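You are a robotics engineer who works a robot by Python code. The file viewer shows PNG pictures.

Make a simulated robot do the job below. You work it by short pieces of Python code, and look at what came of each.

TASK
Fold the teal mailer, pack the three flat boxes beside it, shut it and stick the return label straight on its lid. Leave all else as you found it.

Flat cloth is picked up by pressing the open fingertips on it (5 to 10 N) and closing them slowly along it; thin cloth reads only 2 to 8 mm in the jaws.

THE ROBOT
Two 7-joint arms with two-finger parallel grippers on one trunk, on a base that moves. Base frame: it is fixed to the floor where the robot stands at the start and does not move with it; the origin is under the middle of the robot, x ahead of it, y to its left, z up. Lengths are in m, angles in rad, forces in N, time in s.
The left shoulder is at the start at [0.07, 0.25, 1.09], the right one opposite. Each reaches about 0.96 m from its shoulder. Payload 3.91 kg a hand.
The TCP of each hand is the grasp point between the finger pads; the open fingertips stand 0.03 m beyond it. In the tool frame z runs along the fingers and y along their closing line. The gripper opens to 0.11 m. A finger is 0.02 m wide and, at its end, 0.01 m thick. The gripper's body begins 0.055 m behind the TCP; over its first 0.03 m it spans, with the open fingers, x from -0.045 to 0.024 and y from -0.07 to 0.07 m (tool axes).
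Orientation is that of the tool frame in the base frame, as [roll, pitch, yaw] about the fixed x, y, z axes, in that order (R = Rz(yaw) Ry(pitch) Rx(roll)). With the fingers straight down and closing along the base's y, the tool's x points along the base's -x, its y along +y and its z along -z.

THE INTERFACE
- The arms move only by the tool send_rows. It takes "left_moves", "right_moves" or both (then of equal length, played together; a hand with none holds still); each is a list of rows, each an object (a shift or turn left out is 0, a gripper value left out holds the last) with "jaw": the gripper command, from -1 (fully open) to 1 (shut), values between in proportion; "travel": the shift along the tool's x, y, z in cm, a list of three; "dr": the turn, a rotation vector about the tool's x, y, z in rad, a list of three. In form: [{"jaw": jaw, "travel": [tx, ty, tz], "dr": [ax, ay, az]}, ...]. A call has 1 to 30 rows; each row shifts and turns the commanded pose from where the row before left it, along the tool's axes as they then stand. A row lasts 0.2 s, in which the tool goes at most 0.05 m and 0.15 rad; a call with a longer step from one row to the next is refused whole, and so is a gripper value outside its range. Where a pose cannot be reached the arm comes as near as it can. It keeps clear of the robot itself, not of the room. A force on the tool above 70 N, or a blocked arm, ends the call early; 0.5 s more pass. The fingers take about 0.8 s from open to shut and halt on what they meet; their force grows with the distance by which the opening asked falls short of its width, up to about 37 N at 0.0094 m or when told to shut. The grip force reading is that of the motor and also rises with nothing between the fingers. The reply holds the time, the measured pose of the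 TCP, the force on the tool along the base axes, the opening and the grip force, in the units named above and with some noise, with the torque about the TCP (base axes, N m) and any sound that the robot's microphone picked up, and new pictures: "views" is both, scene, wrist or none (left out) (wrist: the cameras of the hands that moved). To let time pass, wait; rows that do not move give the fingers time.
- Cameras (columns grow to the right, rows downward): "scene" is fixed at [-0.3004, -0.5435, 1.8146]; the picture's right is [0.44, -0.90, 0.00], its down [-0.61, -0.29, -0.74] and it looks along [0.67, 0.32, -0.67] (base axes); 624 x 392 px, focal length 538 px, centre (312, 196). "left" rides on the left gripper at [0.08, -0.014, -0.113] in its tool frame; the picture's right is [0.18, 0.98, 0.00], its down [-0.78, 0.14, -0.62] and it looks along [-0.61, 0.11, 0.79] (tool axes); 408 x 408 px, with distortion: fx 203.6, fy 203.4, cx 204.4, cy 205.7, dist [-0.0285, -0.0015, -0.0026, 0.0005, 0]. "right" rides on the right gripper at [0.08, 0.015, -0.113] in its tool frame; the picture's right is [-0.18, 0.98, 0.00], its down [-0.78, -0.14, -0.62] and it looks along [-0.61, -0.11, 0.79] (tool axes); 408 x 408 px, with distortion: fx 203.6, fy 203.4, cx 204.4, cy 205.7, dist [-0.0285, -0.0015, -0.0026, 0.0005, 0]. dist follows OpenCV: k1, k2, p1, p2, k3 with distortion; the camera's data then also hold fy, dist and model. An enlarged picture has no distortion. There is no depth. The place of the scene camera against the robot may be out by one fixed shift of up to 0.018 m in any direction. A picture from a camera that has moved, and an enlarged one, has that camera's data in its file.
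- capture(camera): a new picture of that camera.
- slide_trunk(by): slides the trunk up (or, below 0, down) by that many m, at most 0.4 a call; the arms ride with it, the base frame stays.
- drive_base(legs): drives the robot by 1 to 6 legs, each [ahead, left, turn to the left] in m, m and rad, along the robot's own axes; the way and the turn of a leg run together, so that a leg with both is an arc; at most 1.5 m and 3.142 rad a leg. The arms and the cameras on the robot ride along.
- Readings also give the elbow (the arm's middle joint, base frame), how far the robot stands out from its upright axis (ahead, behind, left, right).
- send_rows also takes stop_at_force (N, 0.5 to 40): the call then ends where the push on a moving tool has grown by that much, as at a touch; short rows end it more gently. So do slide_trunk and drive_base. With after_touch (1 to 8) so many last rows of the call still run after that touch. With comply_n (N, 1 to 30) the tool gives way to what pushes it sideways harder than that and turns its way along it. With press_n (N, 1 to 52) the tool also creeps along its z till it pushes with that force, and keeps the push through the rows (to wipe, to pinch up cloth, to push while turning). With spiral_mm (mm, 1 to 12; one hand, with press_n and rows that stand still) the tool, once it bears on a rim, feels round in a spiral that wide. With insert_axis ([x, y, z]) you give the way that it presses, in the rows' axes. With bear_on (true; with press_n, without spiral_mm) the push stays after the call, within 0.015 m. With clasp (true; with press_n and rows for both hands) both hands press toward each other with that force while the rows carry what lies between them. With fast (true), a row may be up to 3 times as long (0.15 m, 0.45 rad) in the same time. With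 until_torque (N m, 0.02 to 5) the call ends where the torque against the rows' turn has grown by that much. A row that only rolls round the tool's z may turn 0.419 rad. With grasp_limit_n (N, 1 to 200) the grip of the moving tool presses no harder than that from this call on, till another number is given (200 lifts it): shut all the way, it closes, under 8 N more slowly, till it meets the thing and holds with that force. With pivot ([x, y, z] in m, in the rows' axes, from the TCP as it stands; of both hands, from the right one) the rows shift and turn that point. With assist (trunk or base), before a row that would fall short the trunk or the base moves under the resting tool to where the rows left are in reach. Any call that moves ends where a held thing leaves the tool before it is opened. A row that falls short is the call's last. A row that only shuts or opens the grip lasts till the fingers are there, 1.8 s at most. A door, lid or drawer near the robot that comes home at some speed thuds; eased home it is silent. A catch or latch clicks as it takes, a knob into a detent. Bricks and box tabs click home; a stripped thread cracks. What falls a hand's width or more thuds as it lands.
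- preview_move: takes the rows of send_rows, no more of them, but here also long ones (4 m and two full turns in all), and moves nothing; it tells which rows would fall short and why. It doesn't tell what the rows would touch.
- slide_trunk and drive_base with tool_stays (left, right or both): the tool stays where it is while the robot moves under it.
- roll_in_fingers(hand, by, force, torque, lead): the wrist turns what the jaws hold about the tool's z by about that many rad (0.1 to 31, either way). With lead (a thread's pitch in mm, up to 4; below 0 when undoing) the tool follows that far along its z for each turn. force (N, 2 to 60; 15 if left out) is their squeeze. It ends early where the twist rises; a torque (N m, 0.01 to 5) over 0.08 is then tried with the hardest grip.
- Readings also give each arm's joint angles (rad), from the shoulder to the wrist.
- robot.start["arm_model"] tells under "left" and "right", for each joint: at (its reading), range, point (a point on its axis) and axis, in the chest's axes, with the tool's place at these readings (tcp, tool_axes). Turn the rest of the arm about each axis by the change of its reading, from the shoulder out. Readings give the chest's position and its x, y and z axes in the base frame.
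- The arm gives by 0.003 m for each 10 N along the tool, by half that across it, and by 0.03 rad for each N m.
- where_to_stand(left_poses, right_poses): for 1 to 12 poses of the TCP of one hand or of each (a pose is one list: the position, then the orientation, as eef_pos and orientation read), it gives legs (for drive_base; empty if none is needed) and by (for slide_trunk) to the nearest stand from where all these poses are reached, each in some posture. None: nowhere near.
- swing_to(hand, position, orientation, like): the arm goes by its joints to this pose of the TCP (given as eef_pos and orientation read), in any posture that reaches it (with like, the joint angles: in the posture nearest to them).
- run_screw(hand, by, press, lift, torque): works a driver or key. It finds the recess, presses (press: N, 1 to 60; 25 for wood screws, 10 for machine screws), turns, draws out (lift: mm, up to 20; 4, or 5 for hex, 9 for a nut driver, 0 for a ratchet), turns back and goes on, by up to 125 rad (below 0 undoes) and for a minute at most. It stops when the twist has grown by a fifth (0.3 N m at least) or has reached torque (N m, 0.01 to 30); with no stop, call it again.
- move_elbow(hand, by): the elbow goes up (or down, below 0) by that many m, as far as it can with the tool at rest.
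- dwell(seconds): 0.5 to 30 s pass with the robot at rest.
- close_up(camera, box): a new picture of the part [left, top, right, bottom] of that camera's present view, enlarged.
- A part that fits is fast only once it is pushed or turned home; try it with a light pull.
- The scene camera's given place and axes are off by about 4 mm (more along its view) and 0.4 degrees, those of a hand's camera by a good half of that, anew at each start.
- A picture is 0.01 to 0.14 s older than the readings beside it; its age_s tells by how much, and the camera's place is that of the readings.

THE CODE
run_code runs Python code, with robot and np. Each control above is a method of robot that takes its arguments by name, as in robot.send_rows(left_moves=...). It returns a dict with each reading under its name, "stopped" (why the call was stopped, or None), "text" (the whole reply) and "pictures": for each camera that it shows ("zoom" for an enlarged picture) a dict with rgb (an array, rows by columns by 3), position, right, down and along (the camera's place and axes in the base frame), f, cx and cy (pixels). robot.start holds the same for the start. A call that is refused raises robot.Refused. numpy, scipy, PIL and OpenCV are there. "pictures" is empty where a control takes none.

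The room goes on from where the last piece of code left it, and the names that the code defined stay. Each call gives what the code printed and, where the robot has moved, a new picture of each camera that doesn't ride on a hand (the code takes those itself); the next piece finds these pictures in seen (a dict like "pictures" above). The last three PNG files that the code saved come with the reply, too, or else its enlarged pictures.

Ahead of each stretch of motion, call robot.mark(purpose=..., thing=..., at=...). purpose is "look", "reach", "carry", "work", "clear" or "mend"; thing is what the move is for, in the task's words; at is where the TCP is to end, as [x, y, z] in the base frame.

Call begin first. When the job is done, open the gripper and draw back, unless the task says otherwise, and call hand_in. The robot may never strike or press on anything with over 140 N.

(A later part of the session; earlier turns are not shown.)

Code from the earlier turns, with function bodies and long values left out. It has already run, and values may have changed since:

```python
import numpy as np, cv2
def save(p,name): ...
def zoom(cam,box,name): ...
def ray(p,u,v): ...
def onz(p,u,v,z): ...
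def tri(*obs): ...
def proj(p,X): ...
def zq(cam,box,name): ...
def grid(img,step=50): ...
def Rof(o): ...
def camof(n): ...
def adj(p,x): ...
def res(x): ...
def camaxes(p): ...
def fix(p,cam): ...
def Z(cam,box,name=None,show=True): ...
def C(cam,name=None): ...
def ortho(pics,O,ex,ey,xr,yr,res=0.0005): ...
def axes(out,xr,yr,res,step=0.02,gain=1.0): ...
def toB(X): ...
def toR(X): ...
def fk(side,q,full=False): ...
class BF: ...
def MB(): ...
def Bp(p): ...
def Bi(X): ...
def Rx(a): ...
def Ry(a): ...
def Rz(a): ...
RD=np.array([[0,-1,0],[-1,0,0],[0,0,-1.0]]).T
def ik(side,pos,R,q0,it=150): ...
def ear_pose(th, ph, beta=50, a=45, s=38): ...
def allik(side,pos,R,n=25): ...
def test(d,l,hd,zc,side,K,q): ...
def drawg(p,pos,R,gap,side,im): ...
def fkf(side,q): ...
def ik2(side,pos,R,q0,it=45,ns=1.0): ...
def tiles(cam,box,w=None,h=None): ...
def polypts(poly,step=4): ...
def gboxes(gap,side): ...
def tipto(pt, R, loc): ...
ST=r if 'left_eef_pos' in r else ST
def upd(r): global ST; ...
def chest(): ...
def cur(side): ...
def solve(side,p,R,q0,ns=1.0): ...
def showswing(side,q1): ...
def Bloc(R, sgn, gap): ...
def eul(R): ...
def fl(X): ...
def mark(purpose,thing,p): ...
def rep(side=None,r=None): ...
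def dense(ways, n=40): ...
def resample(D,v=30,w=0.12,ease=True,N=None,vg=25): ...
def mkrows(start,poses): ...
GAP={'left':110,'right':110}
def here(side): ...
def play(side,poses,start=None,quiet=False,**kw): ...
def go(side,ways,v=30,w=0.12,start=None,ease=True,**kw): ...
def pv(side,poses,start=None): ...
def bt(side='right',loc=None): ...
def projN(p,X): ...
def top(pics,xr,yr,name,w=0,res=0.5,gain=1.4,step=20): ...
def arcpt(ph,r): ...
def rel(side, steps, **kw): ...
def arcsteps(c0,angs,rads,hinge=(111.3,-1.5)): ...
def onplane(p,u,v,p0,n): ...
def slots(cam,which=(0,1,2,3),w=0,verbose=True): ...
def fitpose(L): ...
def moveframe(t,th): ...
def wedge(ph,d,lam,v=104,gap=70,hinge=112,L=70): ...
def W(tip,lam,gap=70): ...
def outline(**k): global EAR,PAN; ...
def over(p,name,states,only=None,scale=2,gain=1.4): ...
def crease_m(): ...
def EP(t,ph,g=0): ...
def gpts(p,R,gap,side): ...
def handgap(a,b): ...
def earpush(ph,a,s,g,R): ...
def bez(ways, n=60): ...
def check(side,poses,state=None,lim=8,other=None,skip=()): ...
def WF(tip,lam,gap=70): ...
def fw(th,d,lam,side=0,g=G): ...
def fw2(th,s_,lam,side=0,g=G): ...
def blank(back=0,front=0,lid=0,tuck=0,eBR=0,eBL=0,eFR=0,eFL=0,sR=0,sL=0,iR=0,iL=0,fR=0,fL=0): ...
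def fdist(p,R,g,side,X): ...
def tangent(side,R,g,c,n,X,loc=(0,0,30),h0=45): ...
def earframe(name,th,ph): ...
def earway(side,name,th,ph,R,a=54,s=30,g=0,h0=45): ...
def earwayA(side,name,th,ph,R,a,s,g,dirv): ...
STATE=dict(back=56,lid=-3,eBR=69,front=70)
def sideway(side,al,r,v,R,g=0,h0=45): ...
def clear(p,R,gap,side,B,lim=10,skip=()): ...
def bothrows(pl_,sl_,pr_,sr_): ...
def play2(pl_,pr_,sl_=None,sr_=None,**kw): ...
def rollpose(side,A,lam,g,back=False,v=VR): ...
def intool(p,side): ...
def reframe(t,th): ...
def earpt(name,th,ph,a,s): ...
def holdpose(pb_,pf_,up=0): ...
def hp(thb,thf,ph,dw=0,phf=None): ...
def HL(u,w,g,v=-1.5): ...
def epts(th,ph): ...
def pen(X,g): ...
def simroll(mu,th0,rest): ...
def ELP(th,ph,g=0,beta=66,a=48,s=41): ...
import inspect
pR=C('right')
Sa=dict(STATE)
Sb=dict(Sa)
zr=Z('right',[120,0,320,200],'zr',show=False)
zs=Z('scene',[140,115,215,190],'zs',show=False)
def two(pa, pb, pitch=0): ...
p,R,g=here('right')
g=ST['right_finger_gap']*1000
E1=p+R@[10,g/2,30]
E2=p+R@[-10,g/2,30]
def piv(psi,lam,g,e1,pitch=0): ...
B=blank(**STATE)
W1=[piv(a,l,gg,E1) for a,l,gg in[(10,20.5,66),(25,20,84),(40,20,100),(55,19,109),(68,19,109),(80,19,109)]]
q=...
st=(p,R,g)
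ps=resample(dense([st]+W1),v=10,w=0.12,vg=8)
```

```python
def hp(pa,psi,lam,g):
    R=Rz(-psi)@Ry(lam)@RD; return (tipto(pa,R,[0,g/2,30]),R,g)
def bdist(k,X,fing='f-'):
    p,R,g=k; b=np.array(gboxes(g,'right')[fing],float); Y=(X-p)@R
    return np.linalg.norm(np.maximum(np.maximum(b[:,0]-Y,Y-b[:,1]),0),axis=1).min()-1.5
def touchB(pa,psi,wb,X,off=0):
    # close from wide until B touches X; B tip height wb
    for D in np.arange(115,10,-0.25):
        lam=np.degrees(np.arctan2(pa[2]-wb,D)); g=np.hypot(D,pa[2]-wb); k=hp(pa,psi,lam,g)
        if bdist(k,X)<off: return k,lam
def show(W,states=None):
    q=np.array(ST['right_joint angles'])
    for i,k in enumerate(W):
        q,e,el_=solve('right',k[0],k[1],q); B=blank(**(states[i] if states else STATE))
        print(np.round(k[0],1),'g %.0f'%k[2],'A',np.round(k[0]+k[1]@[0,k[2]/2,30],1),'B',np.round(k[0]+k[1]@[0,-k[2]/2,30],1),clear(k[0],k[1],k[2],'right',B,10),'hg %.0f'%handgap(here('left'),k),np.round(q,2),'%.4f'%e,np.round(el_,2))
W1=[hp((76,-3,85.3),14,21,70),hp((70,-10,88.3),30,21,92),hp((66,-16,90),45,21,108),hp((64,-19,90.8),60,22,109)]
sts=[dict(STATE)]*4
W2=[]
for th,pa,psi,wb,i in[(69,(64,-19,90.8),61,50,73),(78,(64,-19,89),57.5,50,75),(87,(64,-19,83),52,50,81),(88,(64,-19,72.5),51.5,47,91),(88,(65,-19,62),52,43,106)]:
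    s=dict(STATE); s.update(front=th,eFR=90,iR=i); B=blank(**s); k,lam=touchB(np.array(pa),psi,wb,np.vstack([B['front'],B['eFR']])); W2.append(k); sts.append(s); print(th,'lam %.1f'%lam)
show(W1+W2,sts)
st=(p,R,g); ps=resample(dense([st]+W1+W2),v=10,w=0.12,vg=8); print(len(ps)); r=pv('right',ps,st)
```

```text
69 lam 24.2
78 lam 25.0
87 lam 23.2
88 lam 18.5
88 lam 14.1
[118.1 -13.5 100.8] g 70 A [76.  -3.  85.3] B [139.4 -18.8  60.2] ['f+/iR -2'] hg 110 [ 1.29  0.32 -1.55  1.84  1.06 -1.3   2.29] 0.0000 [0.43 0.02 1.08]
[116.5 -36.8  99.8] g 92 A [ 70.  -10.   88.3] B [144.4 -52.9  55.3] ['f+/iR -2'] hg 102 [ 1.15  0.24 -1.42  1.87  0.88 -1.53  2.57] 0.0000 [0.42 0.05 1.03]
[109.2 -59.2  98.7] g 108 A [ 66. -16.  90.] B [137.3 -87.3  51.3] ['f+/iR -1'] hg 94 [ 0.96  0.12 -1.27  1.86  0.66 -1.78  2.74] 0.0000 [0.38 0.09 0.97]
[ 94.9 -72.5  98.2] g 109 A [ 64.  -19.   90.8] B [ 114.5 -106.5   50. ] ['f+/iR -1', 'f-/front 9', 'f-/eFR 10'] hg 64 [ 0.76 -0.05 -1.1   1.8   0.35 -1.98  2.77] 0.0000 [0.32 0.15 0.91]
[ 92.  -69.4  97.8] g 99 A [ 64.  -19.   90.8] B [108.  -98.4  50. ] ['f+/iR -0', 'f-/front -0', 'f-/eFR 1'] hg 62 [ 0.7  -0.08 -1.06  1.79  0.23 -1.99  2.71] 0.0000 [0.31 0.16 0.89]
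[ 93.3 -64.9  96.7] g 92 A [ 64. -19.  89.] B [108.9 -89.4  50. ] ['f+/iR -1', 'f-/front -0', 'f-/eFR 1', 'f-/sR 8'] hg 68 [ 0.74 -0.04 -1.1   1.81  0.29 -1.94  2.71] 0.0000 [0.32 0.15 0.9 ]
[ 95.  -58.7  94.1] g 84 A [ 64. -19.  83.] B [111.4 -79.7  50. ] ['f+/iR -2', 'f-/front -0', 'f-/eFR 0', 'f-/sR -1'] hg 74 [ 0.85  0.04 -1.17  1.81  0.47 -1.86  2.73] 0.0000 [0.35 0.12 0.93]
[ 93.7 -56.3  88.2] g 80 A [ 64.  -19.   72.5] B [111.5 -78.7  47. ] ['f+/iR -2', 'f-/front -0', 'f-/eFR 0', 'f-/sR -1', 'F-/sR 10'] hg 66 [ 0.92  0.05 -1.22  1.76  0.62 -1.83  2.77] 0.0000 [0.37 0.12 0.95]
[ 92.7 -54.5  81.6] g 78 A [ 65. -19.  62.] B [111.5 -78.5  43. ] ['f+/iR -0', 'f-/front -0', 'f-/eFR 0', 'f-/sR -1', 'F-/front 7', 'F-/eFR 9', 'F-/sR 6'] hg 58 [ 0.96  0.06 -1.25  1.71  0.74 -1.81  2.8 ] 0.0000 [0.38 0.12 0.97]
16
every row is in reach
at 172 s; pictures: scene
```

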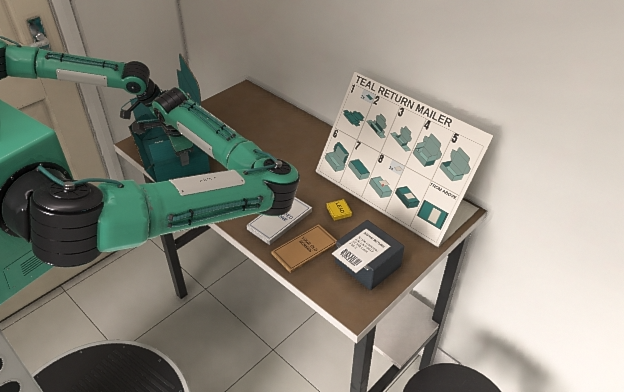

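```python
st=(p,R,g)
ps=resample(dense([st]+W1[:3]),v=10,w=0.11,vg=8); print(len(ps))
mark('reach','front wall of the teal mailer',W1[3][0])
r=play('right',ps,st); rep('left')
pR=C('right'); over(pR,'ovR',STATE)
pS=Z('scene',[120,90,240,210]); over(pS,'ovS',STATE)
pp,RR=cur('right'); gg=ST['right_finger_gap']*1000; print('A',np.round(pp+RR@[0,gg/2,30],1),'B',np.round(pp+RR@[0,-gg/2,30],1))
```

```text
9
right p [110.6 -58.9  98.2] z [-0.257  0.259 -0.931] y [-0.652  0.664  0.365] gap 108.3 g 1 F [0.2 1.3 2.1] M [ 0.18  0.16 -0.04] elb [0.41 0.08 1.02] q [ 1.14  0.16 -1.44  1.87  0.8  -1.66  2.9 ]
stopped: None ['clock: 174.3', "right joints allow a turn about the tool's z of: [0.873, -6.283]"]
left p [-105.4   25.4   43. ] z [-0.032  0.385 -0.922] y [-0.997 -0.08   0.001] gap 2.2 g 37 F [-0.9 -0.2  7.8] M [ 0.26  0.28 -0.01] elb [0.23 0.88 1.11] q [ 1.3   0.81 -1.62  1.63  1.17 -0.99  0.51]
stopped: None ['clock: 174.3', "right joints allow a turn about the tool's z of: [0.873, -6.283]"]
A [ 67.5 -15.2  90.1] B [138.2 -87.1  50.5]
at 174 s; pictures: scene, ovR.png, ovS.png
```

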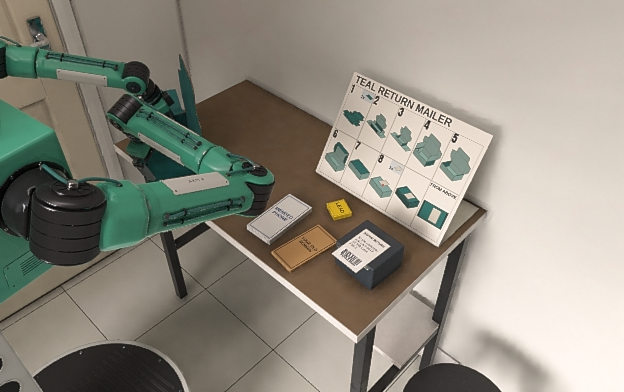

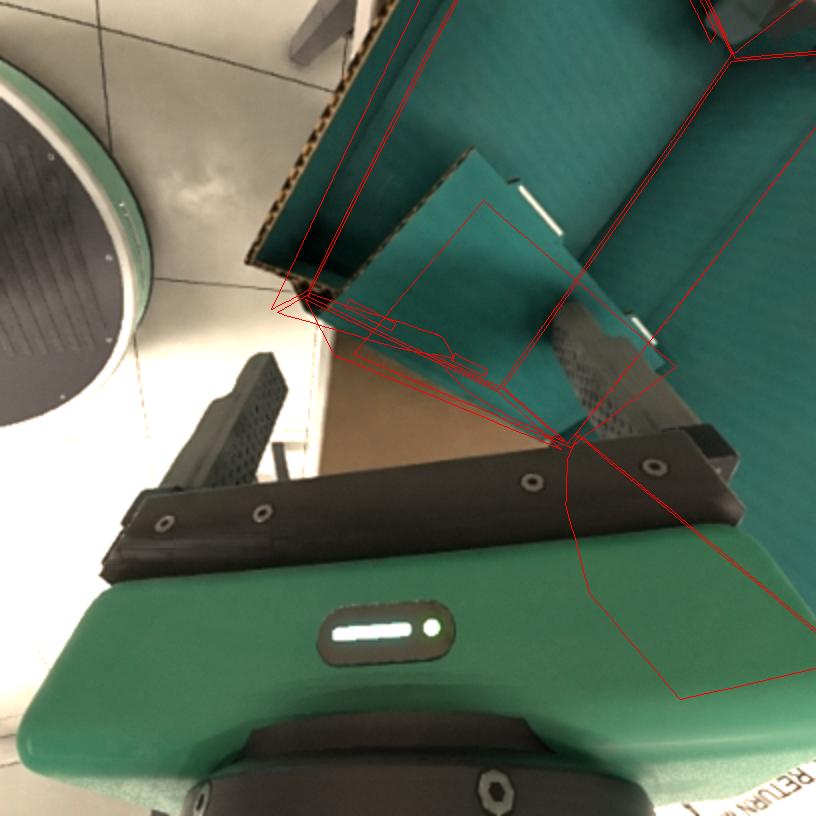

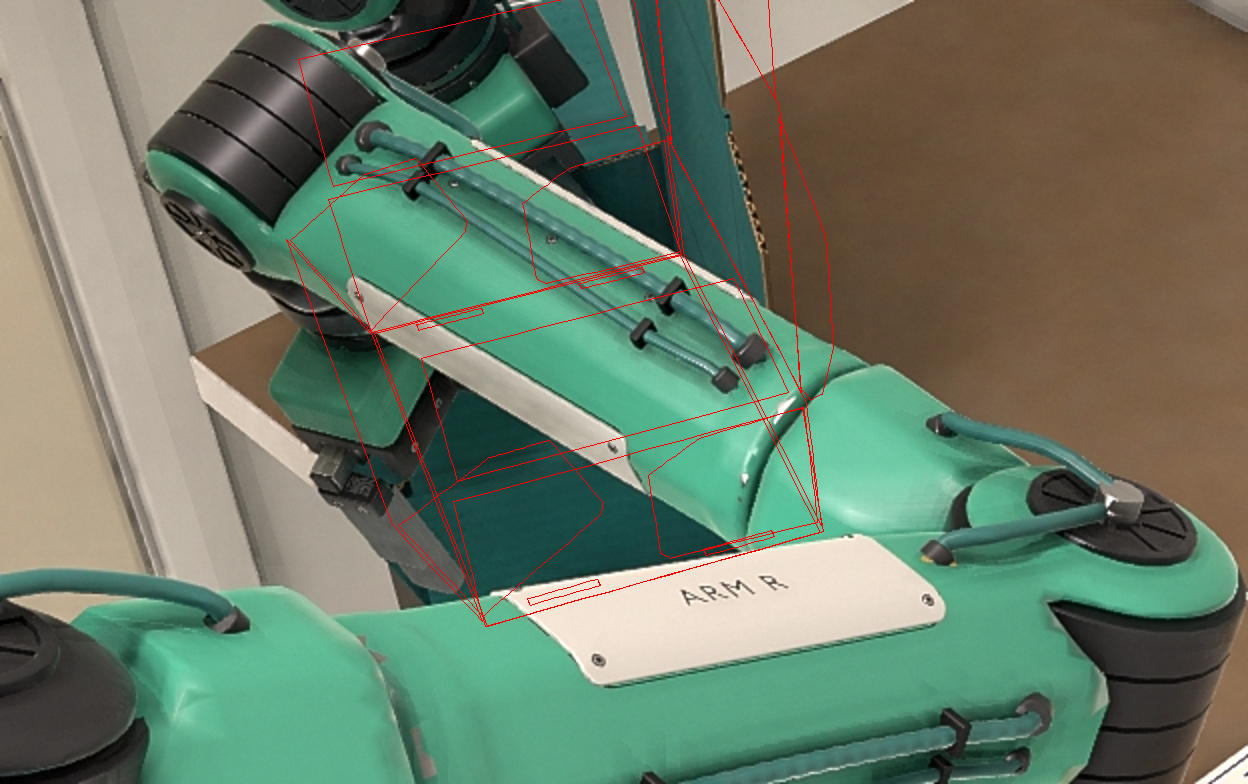

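```python
pR=C('right'); zr=Z('right',[100,0,380,280],'zr',show=False); pL=C('left')
top([pL],[-180,20],[-100,100],'tL',w=0,res=0.25)
top([pR,zr],[-130,170],[-130,110],'tR',w=0,res=0.33)
```

```text
at 174 s; pictures: tL.png, tR.png
```

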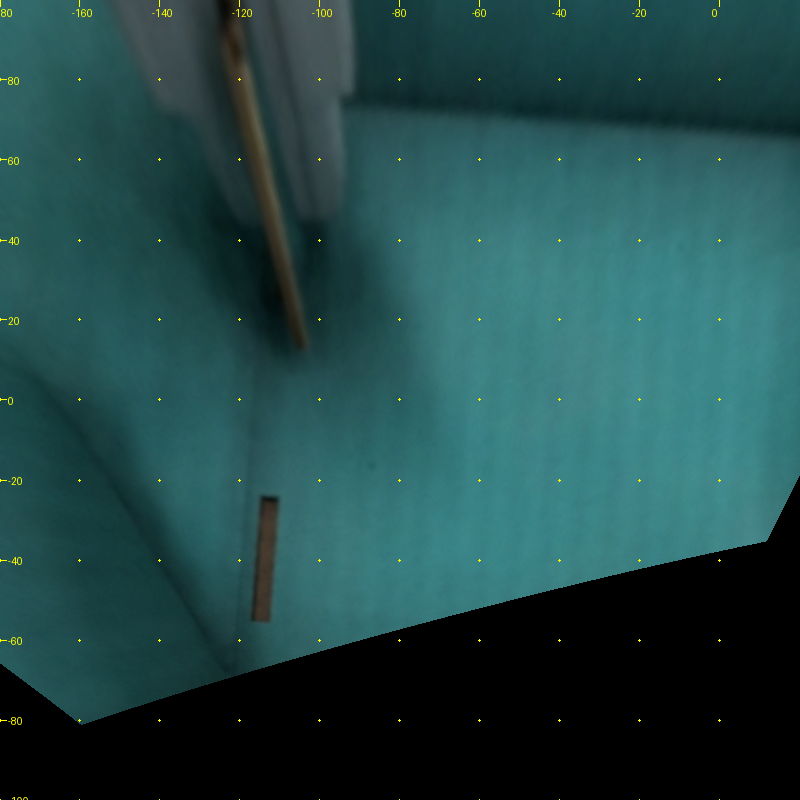

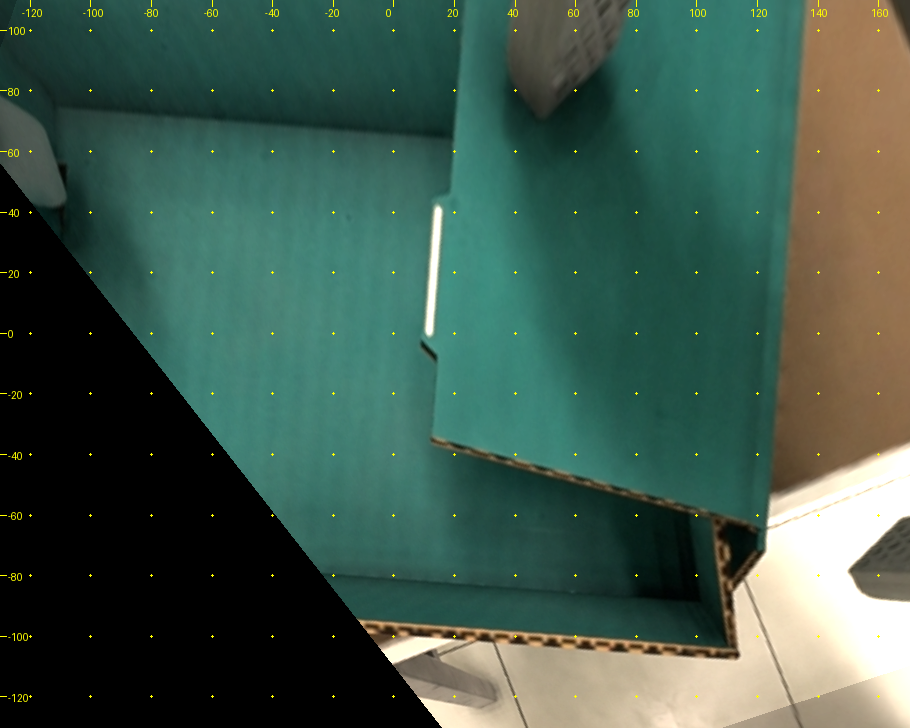

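```python
reframe((-5,-7.7),-4.1)
STATE.update(eBL=100)
pp,RR=cur('right'); gg=ST['right_finger_gap']*1000
E1=pp+RR@[10,gg/2,30]; print('E1',np.round(E1,1),'A',np.round(pp+RR@[0,gg/2,30],1),'B',np.round(pp+RR@[0,-gg/2,30],1),'psi',np.degrees(np.arctan2(RR[1,1],-RR[0,1])))
zr=Z('right',[100,40,300,240],'zr',show=False)
Sa=dict(STATE); Sb=dict(STATE); Sb.update(sR=94,iR=70,front=66)
over(zr,'ovR',[Sa,Sb],only=['eFR','front','sR','iR','base'],scale=3)
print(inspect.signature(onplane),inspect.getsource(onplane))
```

```text
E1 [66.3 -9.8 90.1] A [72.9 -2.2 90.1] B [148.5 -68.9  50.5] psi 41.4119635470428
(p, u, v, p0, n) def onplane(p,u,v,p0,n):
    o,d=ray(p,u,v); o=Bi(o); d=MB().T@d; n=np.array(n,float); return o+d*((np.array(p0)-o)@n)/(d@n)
at 174 s; pictures: ovR.png
```

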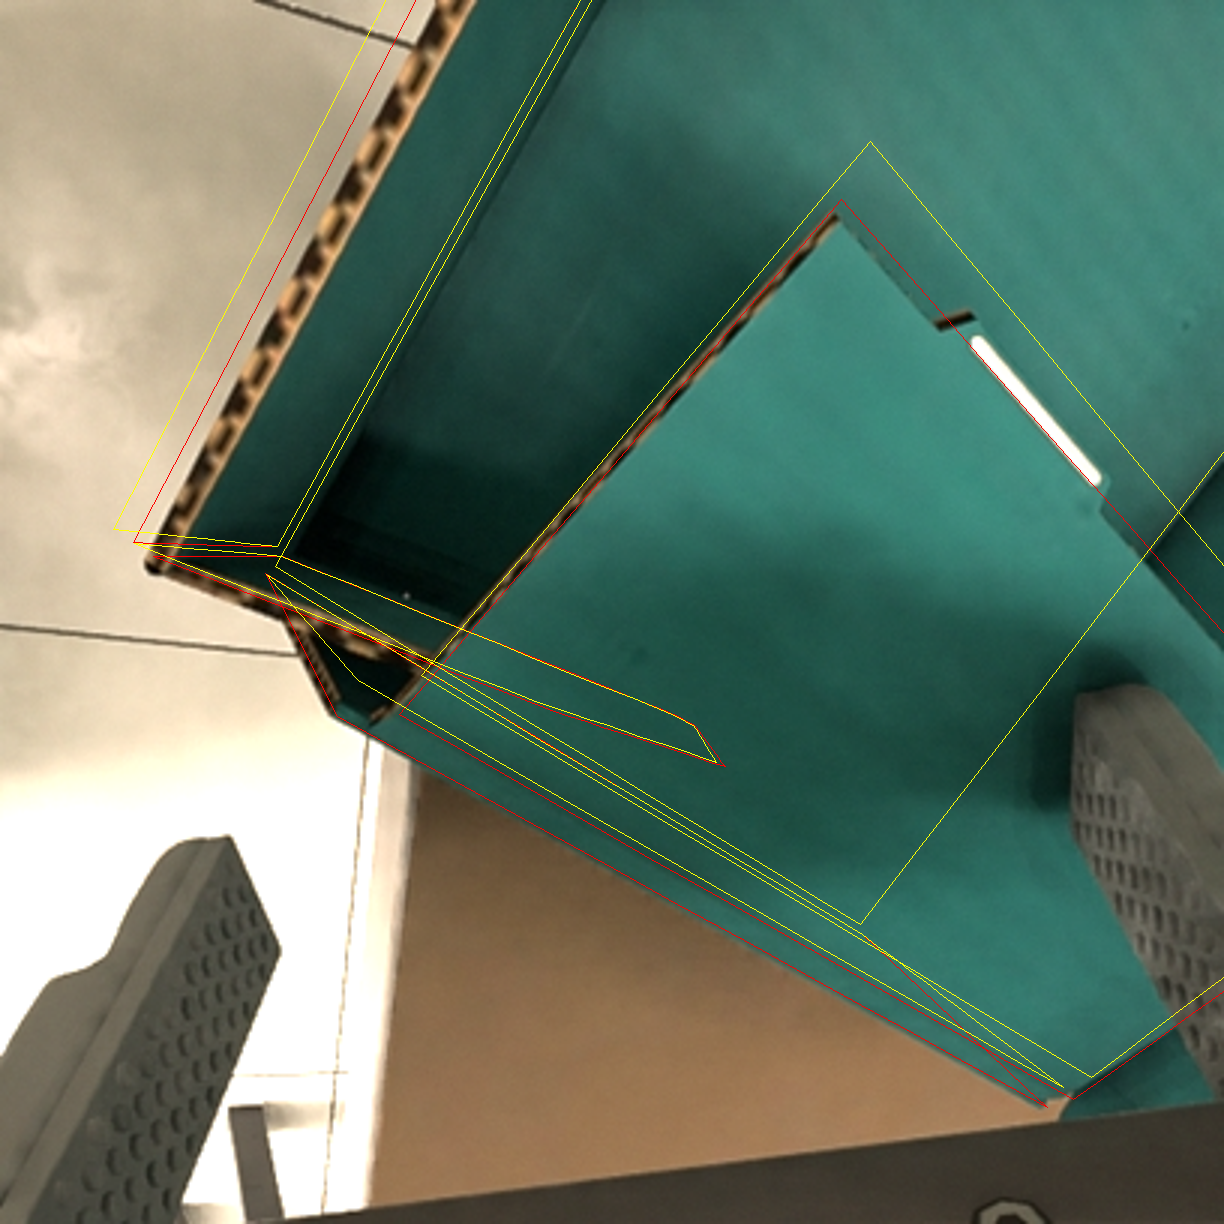

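```python
print(onplane(zr,146/3,568/3,[0,0,63.5],[0,0,1]),onplane(zr,146/3,568/3,[0,0,61.5],[0,0,1]))
STATE.update(front=70)
HB=np.array([-110,74,0.])
def yawed(k,d): return (HB+Rz(d)@(k[0]-HB),Rz(d)@k[1],k[2])
e1=E1.copy()
Wrel=[piv(47,21.5,109,e1+[1.5,0,0]),piv(53,21.5,109.5,e1+[3.5,0,0]),piv(58,21.5,109.5,e1+[6,0,0]),piv(72,21.5,109.5,e1+[6,0,0])]
dl=[3.5,7.5,11.5,11.5]
s=dict(STATE); s.update(sR=85,iR=78,eFR=95)
for k in Wrel: print(np.round(k[0]+k[1]@[10,-k[2]/2,30],1),clear(k[0],k[1],k[2],'right',blank(**s),20))
W=[yawed(k,d) for k,d in zip(Wrel,dl)]
show(W)
st=(pp,RR,gg); ps=resample(dense([st]+W),v=8,w=0.1,vg=8); print(len(ps)); r=pv('right',ps,st)
```

```text
[113.598 -98.66   63.5  ] [113.969  -98.3941  61.5   ]
[136.9 -83.9  50.1] ['f+/iR -0', 'f-/sR 17']
[131.1 -91.1  49.9] ['f+/iR -1', 'f-/front 18', 'f-/eFR 17', 'f-/sR 18']
[126.3 -96.2  49.9] ['f+/iR 0', 'f-/front 13', 'f-/eFR 13', 'f-/sR 19']
[ 103.7 -106.6   49.9] ['f+/iR 0', 'f-/front 8', 'f-/eFR 9']
[124.2 -34.   98. ] g 109 A [79.4  8.5 90.1] B [153.  -61.3  50.1] ['f+/iR 2'] hg 94 [ 0.93  0.13 -1.23  1.87  0.62 -1.81  2.74] 0.0000 [0.37 0.09 0.96]
[129.7 -22.7  97.9] g 110 A [86.3 21.4 90.1] B [157.7 -51.2  49.9] ['f+/iR 4'] hg 94 [ 0.91  0.15 -1.21  1.87  0.61 -1.82  2.74] 0.0000 [0.37 0.08 0.95]
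[135.2  -9.8  97.9] g 110 A [92.6 35.1 90.1] B [162.7 -38.8  49.9] ['f+/iR 6'] hg 97 [ 0.92  0.17 -1.2   1.88  0.62 -1.81  2.74] 0.0000 [0.37 0.07 0.95]
[124.5 -20.7  97.9] g 110 A [94.  33.2 90.1] B [144.2 -55.5  49.9] ['f+/iR 6'] hg 71 [ 0.74  0.01 -1.04  1.82  0.34 -2.    2.77] 0.0000 [0.32 0.13 0.9 ]
9
every row is in reach
at 174 s; pictures: scene
```

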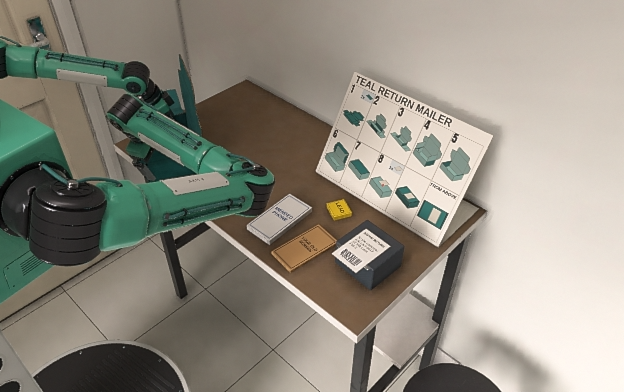

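```python
ps=resample(dense([st]+W[:3]),v=8,w=0.1,vg=8); print(len(ps))
mark('reach','front wall of the teal mailer',W[3][0])
r=play('right',ps,st); rep('left')
o=HB+Rz(11.5)@(-HB); reframe((o[0],o[1]),11.5)
STATE.update(sR=85,iR=78,eFR=95,eBL=88)
pR=C('right'); zr=Z('right',[100,0,380,280],'zr',show=False); pL=C('left')
over(pR,'ovR',STATE)
top([pL],[-180,20],[-100,100],'tL',w=0,res=0.25)
top([pR,zr],[-130,170],[-130,110],'tR',w=0,res=0.33)
def tips():
    pp,RR=cur('right'); gg=ST['right_finger_gap']*1000
    print('E1',np.round(pp+RR@[10,gg/2,30],1),'A',np.round(pp+RR@[0,gg/2,30],1),'B',np.round(pp+RR@[0,-gg/2,30],1),'psi %.1f'%np.degrees(np.arctan2(RR[1,1],-RR[0,1])),'lam %.1f'%np.degrees(np.arcsin(RR[2,1])))
tips()
```

```text
6
right p [134.8 -10.4  96.6] z [-0.25   0.265 -0.931] y [-0.643  0.673  0.364] gap 108.5 g 0 F [ 0.  -0.8  3.1] M [0.12 0.1  0.02] elb [0.41 0.06 1.03] q [ 1.14  0.22 -1.43  1.88  0.81 -1.66  2.93]
stopped: None ['clock: 176.0', "right joints allow a turn about the tool's z of: [0.873, -6.283]"]
left p [-103.    25.7   42.9] z [-0.057  0.385 -0.921] y [-0.988 -0.152 -0.002] gap 2.2 g 37 F [-0.5  2.3  7.7] M [ 0.3   0.26 -0.01] elb [0.23 0.89 1.11] q [ 1.3   0.82 -1.61  1.64  1.17 -0.99  0.5 ]
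stopped: None ['clock: 176.0', "right joints allow a turn about the tool's z of: [0.873, -6.283]"]
E1 [ 71.9 -10.8  88.4] A [80.4 -5.5 88.4] B [134.3 -91.   48.9] psi 57.8 lam 21.3
at 176 s; pictures: scene, ovR.png, tL.png, tR.png
```

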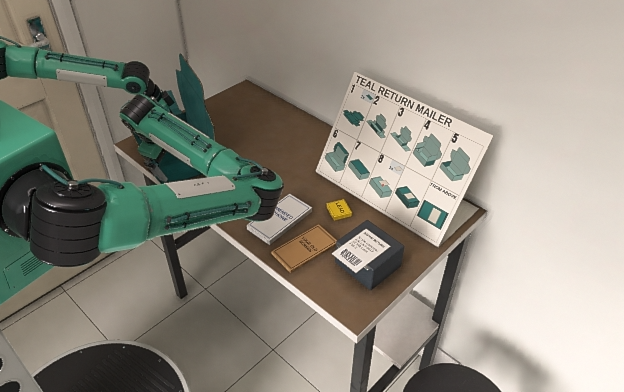

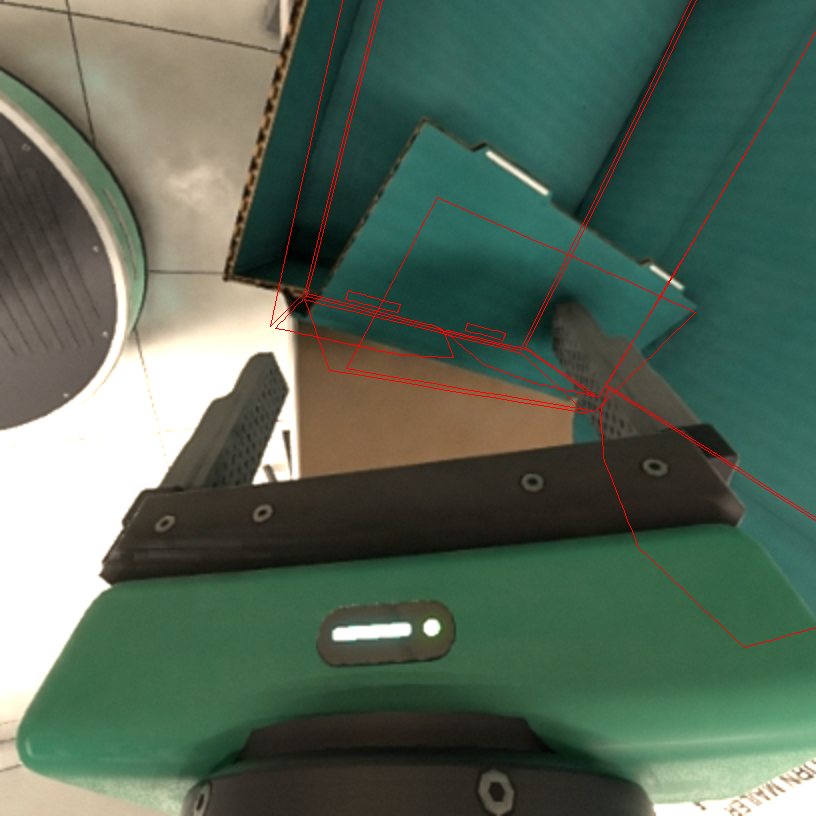

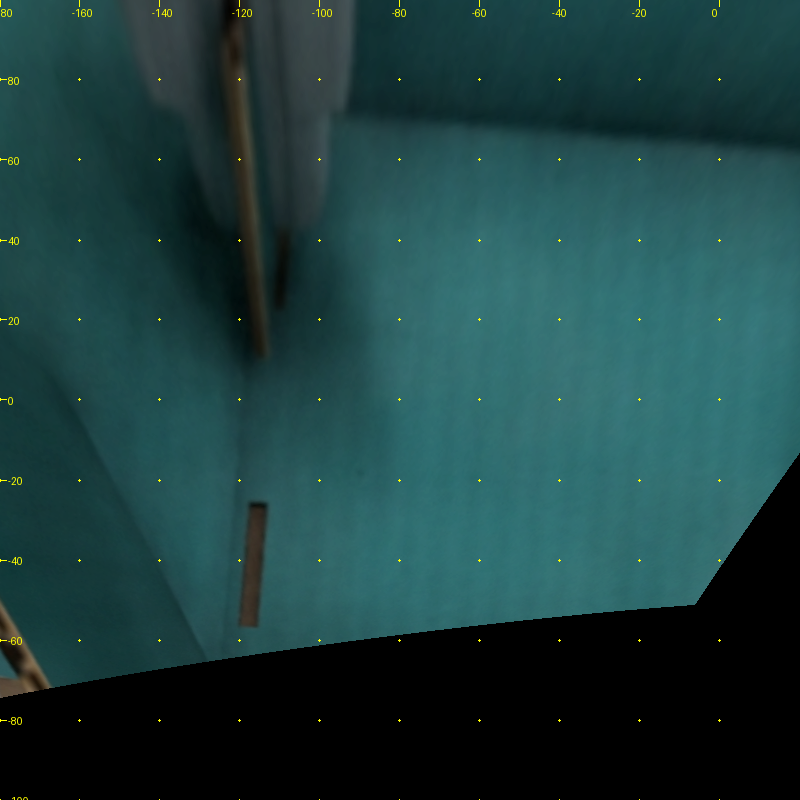

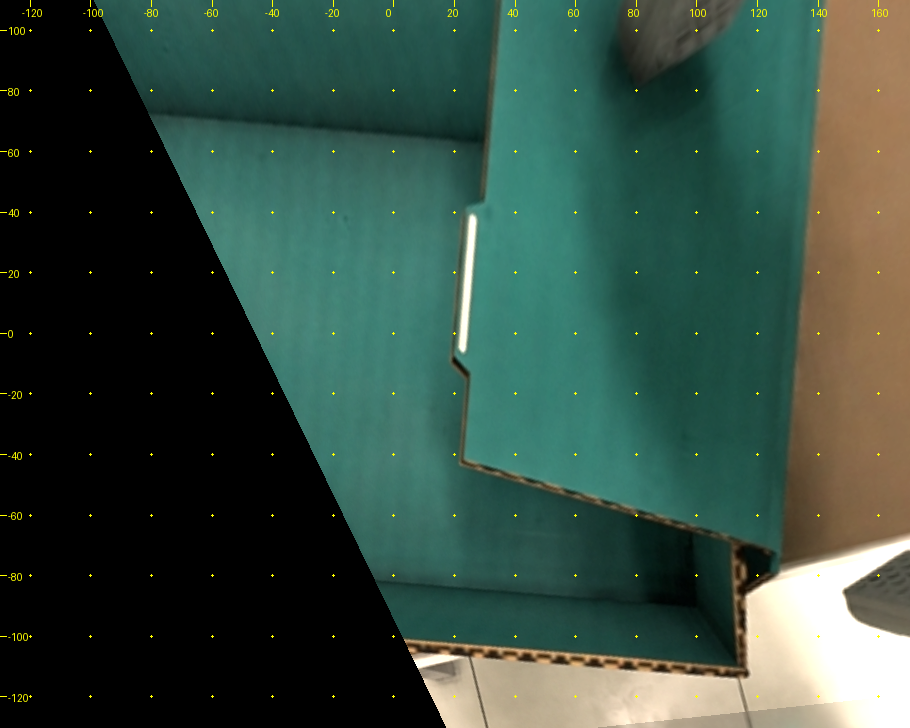

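```python
reframe((-6,-8.3),-4.3); STATE.update(sR=90,iR=70,eBL=93,eFR=100); tips()
p0,R0=cur('left'); c=np.array([-111,p0[1],0.])
ps=[(c+Ry(a)@(p0-c),Ry(a)@R0,None) for a in(0.7,1.4,2.0,2.0,2.0)]
mark('work','hold the teal mailer down',ps[-1][0])
r=upd(robot.send_rows(left_moves=mkrows((p0,R0),ps),press_n=12,bear_on=True,insert_axis=fl(R0.T@np.array([0,0,-1.]))))
rep()
pR=C('right'); over(pR,'ovR',STATE); tips()
```

```text
E1 [77.9  3.4 88.4] A [86.   9.3 88.4] B [146.1 -71.9  48.9] psi 53.5 lam 21.3
left p [-108.3   25.2   42.6] z [-0.021  0.393 -0.919] y [-0.999 -0.032  0.009] gap 2.2 g 37 F [-3.  -2.9 13.8] M [ 0.43 -0.48  0.17] elb [0.23 0.88 1.11] q [ 1.3   0.82 -1.62  1.64  1.15 -0.99  0.52]
right p [122.4 -40.3  96.7] z [-0.212  0.296 -0.931] y [-0.554  0.749  0.364] gap 108.6 g 1 F [ 0.7 -0.5  1.8] M [ 0.09  0.08 -0.06] elb [0.41 0.06 1.03] q [ 1.14  0.22 -1.43  1.88  0.81 -1.66  2.93]
stopped: None ['clock: 177.1', "left joints allow a turn about the tool's z of: [3.665, -2.618]"]
E1 [77.9  3.3 88.5] A [86.   9.3 88.5] B [146.1 -72.   49. ] psi 53.5 lam 21.3
at 177 s; pictures: scene, ovR.png
```

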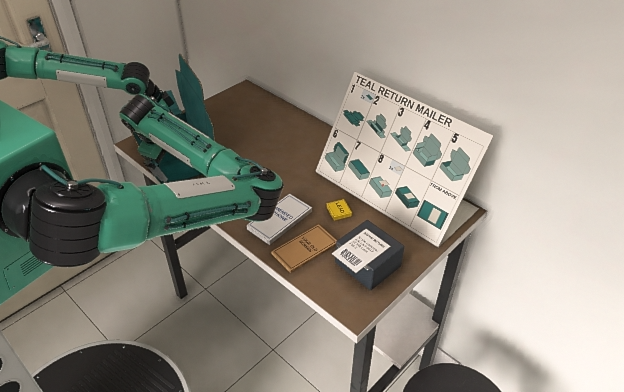

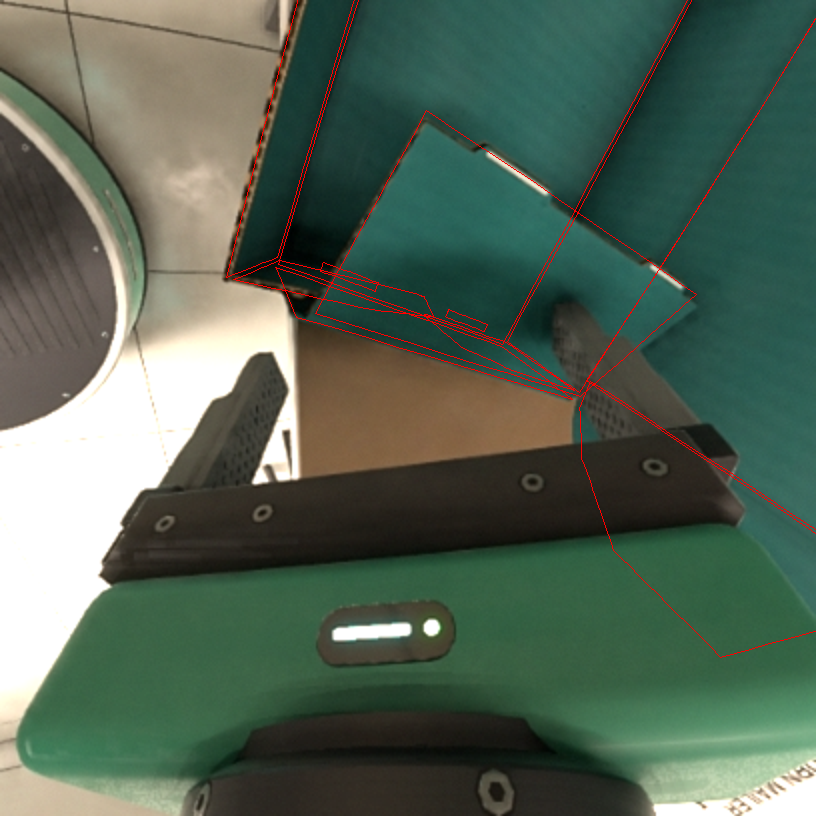

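```python
st=here('right'); st=(st[0],st[1],109.5)
k1=piv(54,22,109.5,[69,-12,92]); k2=piv(57,23,109.5,[62,-27,94.5])
ps=resample(dense([st,k1,k2]),v=8,w=0.1,vg=8); print(len(ps))
mark('reach','front wall of the teal mailer',k2[0])
r=play('right',ps,st); rep('left'); tips()
pR=C('right'); zr=Z('right',[100,0,380,280],'zr',show=False)
over(pR,'ovR',STATE)
top([pR,zr],[-130,170],[-130,110],'tR',w=0,res=0.33)
```

```text
6
right p [103.2 -74.5 100.5] z [-0.214  0.327 -0.92 ] y [-0.502  0.772  0.391] gap 108.6 g 1 F [1.2 1.  1.9] M [ 0.09  0.04 -0.07] elb [0.41 0.09 1.01] q [ 1.1   0.13 -1.41  1.87  0.73 -1.75  3.02]
stopped: None ['clock: 178.8', "right joints allow a turn about the tool's z of: [0.698, -6.283]"]
left p [-106.5   26.8   42. ] z [-0.021  0.395 -0.919] y [-1.    -0.029  0.011] gap 2.2 g 37 F [-1.4 -1.5 12.9] M [ 0.41 -0.47  0.08] elb [0.23 0.88 1.11] q [ 1.3   0.81 -1.62  1.64  1.14 -0.98  0.52]
stopped: None ['clock: 178.8', "right joints allow a turn about the tool's z of: [0.698, -6.283]"]
E1 [ 61.2 -28.3  94.1] A [ 69.6 -22.8  94.1] B [ 124.1 -106.6   51.7] psi 57.0 lam 23.0
at 179 s; pictures: scene, ovR.png, tR.png
```

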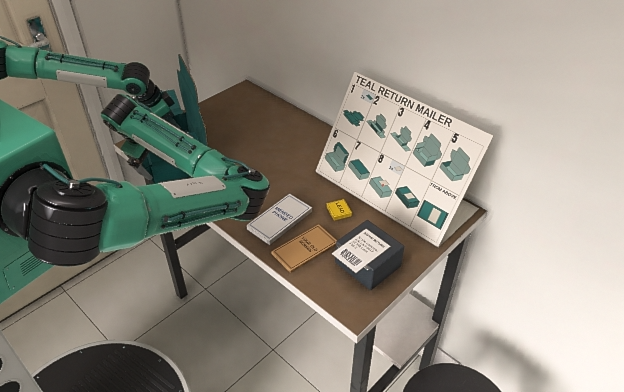

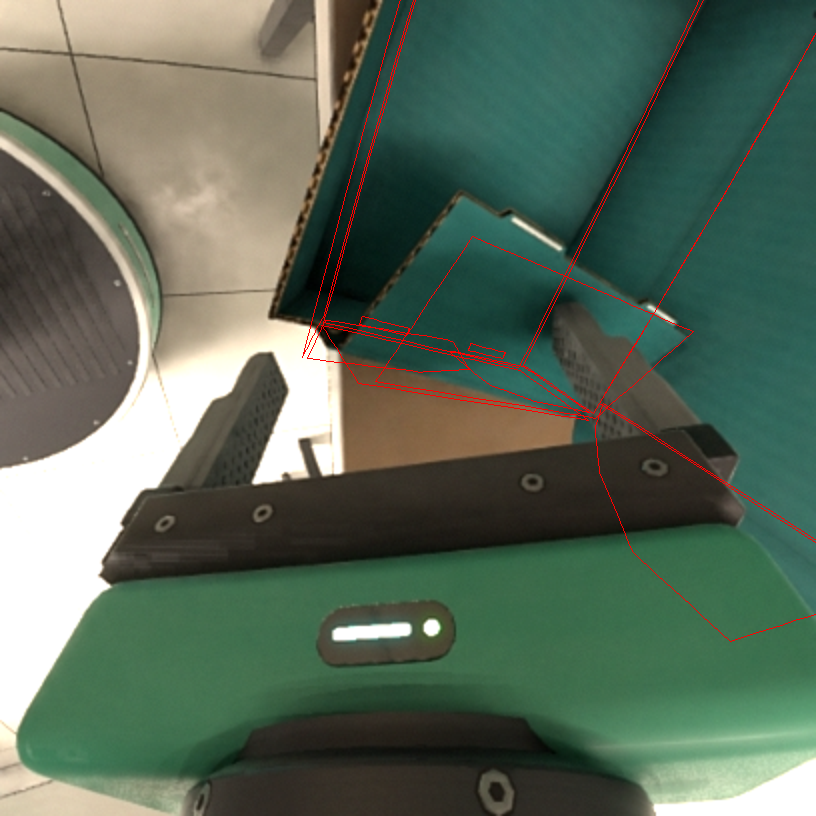

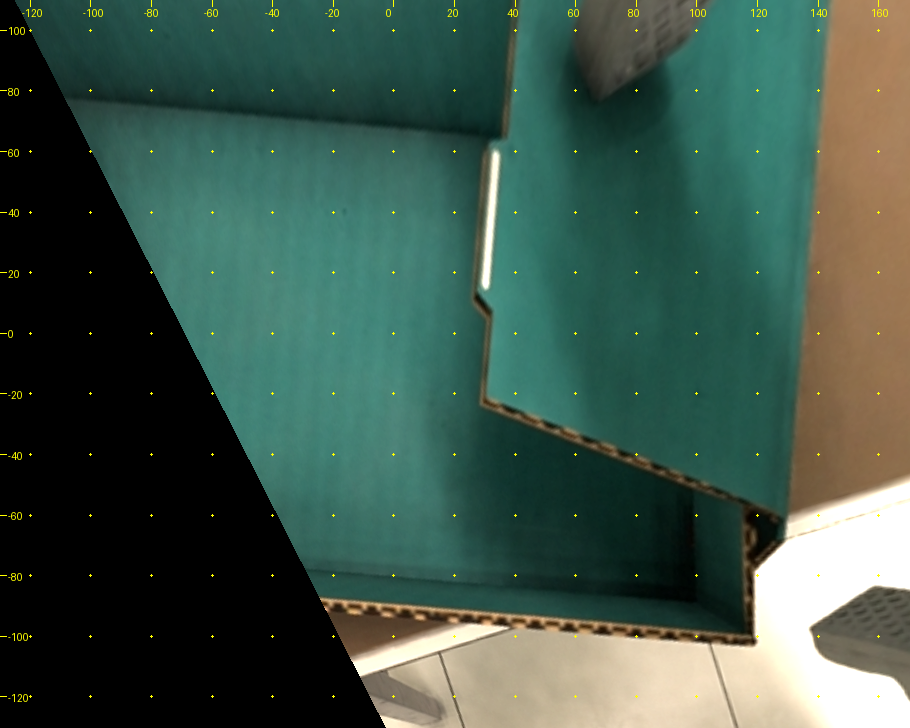

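```python
reframe((-4.1,-6.2),-4.7); STATE.update(sR=90,iR=66,eBL=98,eFR=95); tips()
print(onplane(pR,271/2,318/2,[0,0,63.5],[0,0,1]))
def touchE(e1,lat,wb,th,off=0):
    s=dict(STATE); s.update(front=th,eFR=90); B=blank(**s); X=np.vstack([B['front'],B['eFR']])
    c=np.array([113.6,-75.5-min(63,66*np.sin(np.radians(th)))/np.tan(np.radians(th))]); d=c-np.array(e1[:2])
    psi=np.degrees(np.arctan2(-d[1],d[0])+np.arcsin(lat/np.linalg.norm(d)))
    for D in np.arange(115,10,-0.25):
        lam=np.degrees(np.arctan2(e1[2]-wb,D)); g=np.hypot(D,e1[2]-wb); k=piv(psi,lam,g,e1)
        if bdist(k,X)<off: break
    print(th,'psi %.1f lam %.1f g %.1f'%(psi,lam,g)); return k,s
pp,RR=cur('right'); E1=pp+RR@[10,54.3,30]
W=[piv(60,23,108.5,E1)]; sts=[dict(STATE)]
for e,lat,wb,th,off in[(E1+[-.3,0,-1],7,51,70,3),([65.5,E1[1],90],7.5,50,75,0),([64.3,E1[1],86],8,49,81,0),([62.5,E1[1],80],8.5,48,88,0)]:
    k,s=touchE(np.array(e),lat,wb,th,off); W.append(k); sts.append(s)
show(W,sts)
st=(pp,RR,108.6); ps=resample(dense([st]+W),v=6,w=0.08,vg=6); print(len(ps)); r=pv('right',ps,st)
```

```text
E1 [ 66.9 -16.7  94.1] A [ 74.8 -10.5  94.1] B [136.  -89.6  51.7] psi 52.3 lam 23.0
[111.8413 -97.7851  63.5   ]
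70 psi 64.3 lam 24.1 g 103.2
75 psi 62.4 lam 24.7 g 95.8
81 psi 59.8 lam 24.1 g 90.6
88 psi 56.2 lam 22.1 g 85.2
[106.4 -65.1 100.6] g 108 A [ 75.5 -11.7  94.1] B [125.5 -98.2  51.7] ['f+/iR -2', 'f-/front 8', 'f-/eFR 9'] hg 65 [ 0.72 -0.04 -1.07  1.83  0.28 -2.01  2.75] 0.0008 [0.31 0.15 0.9 ]
[101.4 -65.8  99.5] g 103 A [ 75.6 -12.3  93.1] B [116.5 -97.2  51. ] ['f+/iR -2', 'f-/front 3', 'f-/eFR 4'] hg 56 [ 0.57 -0.15 -0.95  1.81  0.02 -2.01  2.61] 0.0144 [0.26 0.19 0.87]
[100.3 -61.7  97.3] g 96 A [ 74.4 -12.   90. ] B [114.7 -89.1  50. ] ['f+/iR -2', 'f-/front -0', 'f-/eFR 1'] hg 58 [ 0.61 -0.12 -0.98  1.81  0.08 -2.01  2.63] 0.0044 [0.28 0.17 0.87]
[ 99.9 -58.   94.9] g 91 A [ 72.9 -11.6  86. ] B [114.6 -83.2  49. ] ['f+/iR -2', 'f-/front -0', 'f-/eFR 1', 'f-/sR 5'] hg 60 [ 0.69 -0.06 -1.05  1.81  0.23 -1.98  2.7 ] 0.0000 [0.3  0.15 0.89]
[ 99.1 -53.3  91.8] g 85 A [ 70.8 -11.1  80. ] B [114.8 -76.7  48. ] ['f+/iR -2', 'f-/front -0', 'f-/eFR 1', 'f-/sR -0'] hg 60 [ 0.79  0.   -1.11  1.8   0.4  -1.93  2.75] 0.0000 [0.33 0.14 0.91]
7
every row is in reach
at 179 s; pictures: scene
```

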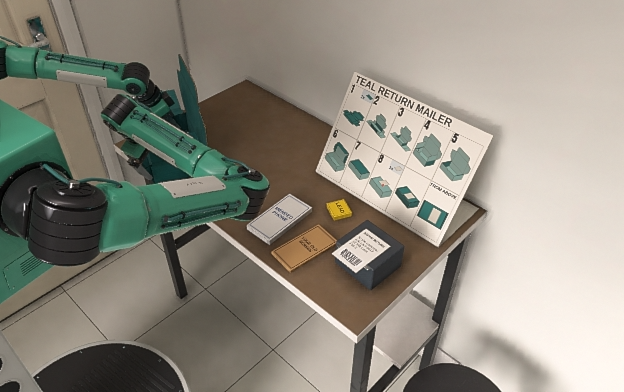

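```python
ps=resample(dense([st]+W),v=5,w=0.06,vg=5); print(len(ps))
mark('work','front wall of the teal mailer',ps[-1][0])
r=play('right',ps,st); rep('left'); tips()
S=dict(STATE); S.update(front=88,iR=82,eFR=90)
pR=C('right'); zr=Z('right',[100,0,380,280],'zr',show=False)
over(pR,'ovR',S)
top([pR,zr],[-130,170],[-130,110],'tR',w=0,res=0.33)
```

```text
9
right p [ 99.6 -56.   94.1] z [-0.201  0.302 -0.932] y [-0.521  0.773  0.362] gap 85.6 g 2 F [ 5.1 -4.4  5. ] M [-0.3  -0.17  0.01] elb [0.37 0.12 0.95] q [ 0.92  0.05 -1.23  1.8   0.56 -1.88  2.89]
stopped: None ['clock: 180.9', "right joints allow a turn about the tool's z of: [0.524, -6.283]"]
left p [-106.    24.1   42.5] z [-0.056  0.396 -0.917] y [-0.993 -0.114  0.012] gap 2.0 g 37 F [-4.2  1.7 10.4] M [ 0.54 -0.44  0.15] elb [0.23 0.89 1.11] q [ 1.3   0.81 -1.62  1.64  1.14 -0.98  0.52]
stopped: None ['clock: 180.9', "right joints allow a turn about the tool's z of: [0.524, -6.283]"]
E1 [ 63.  -19.4  81.6] A [ 71.3 -13.8  81.7] B [115.9 -80.   50.7] psi 56.0 lam 21.2
at 181 s; pictures: scene, ovR.png, tR.png
```

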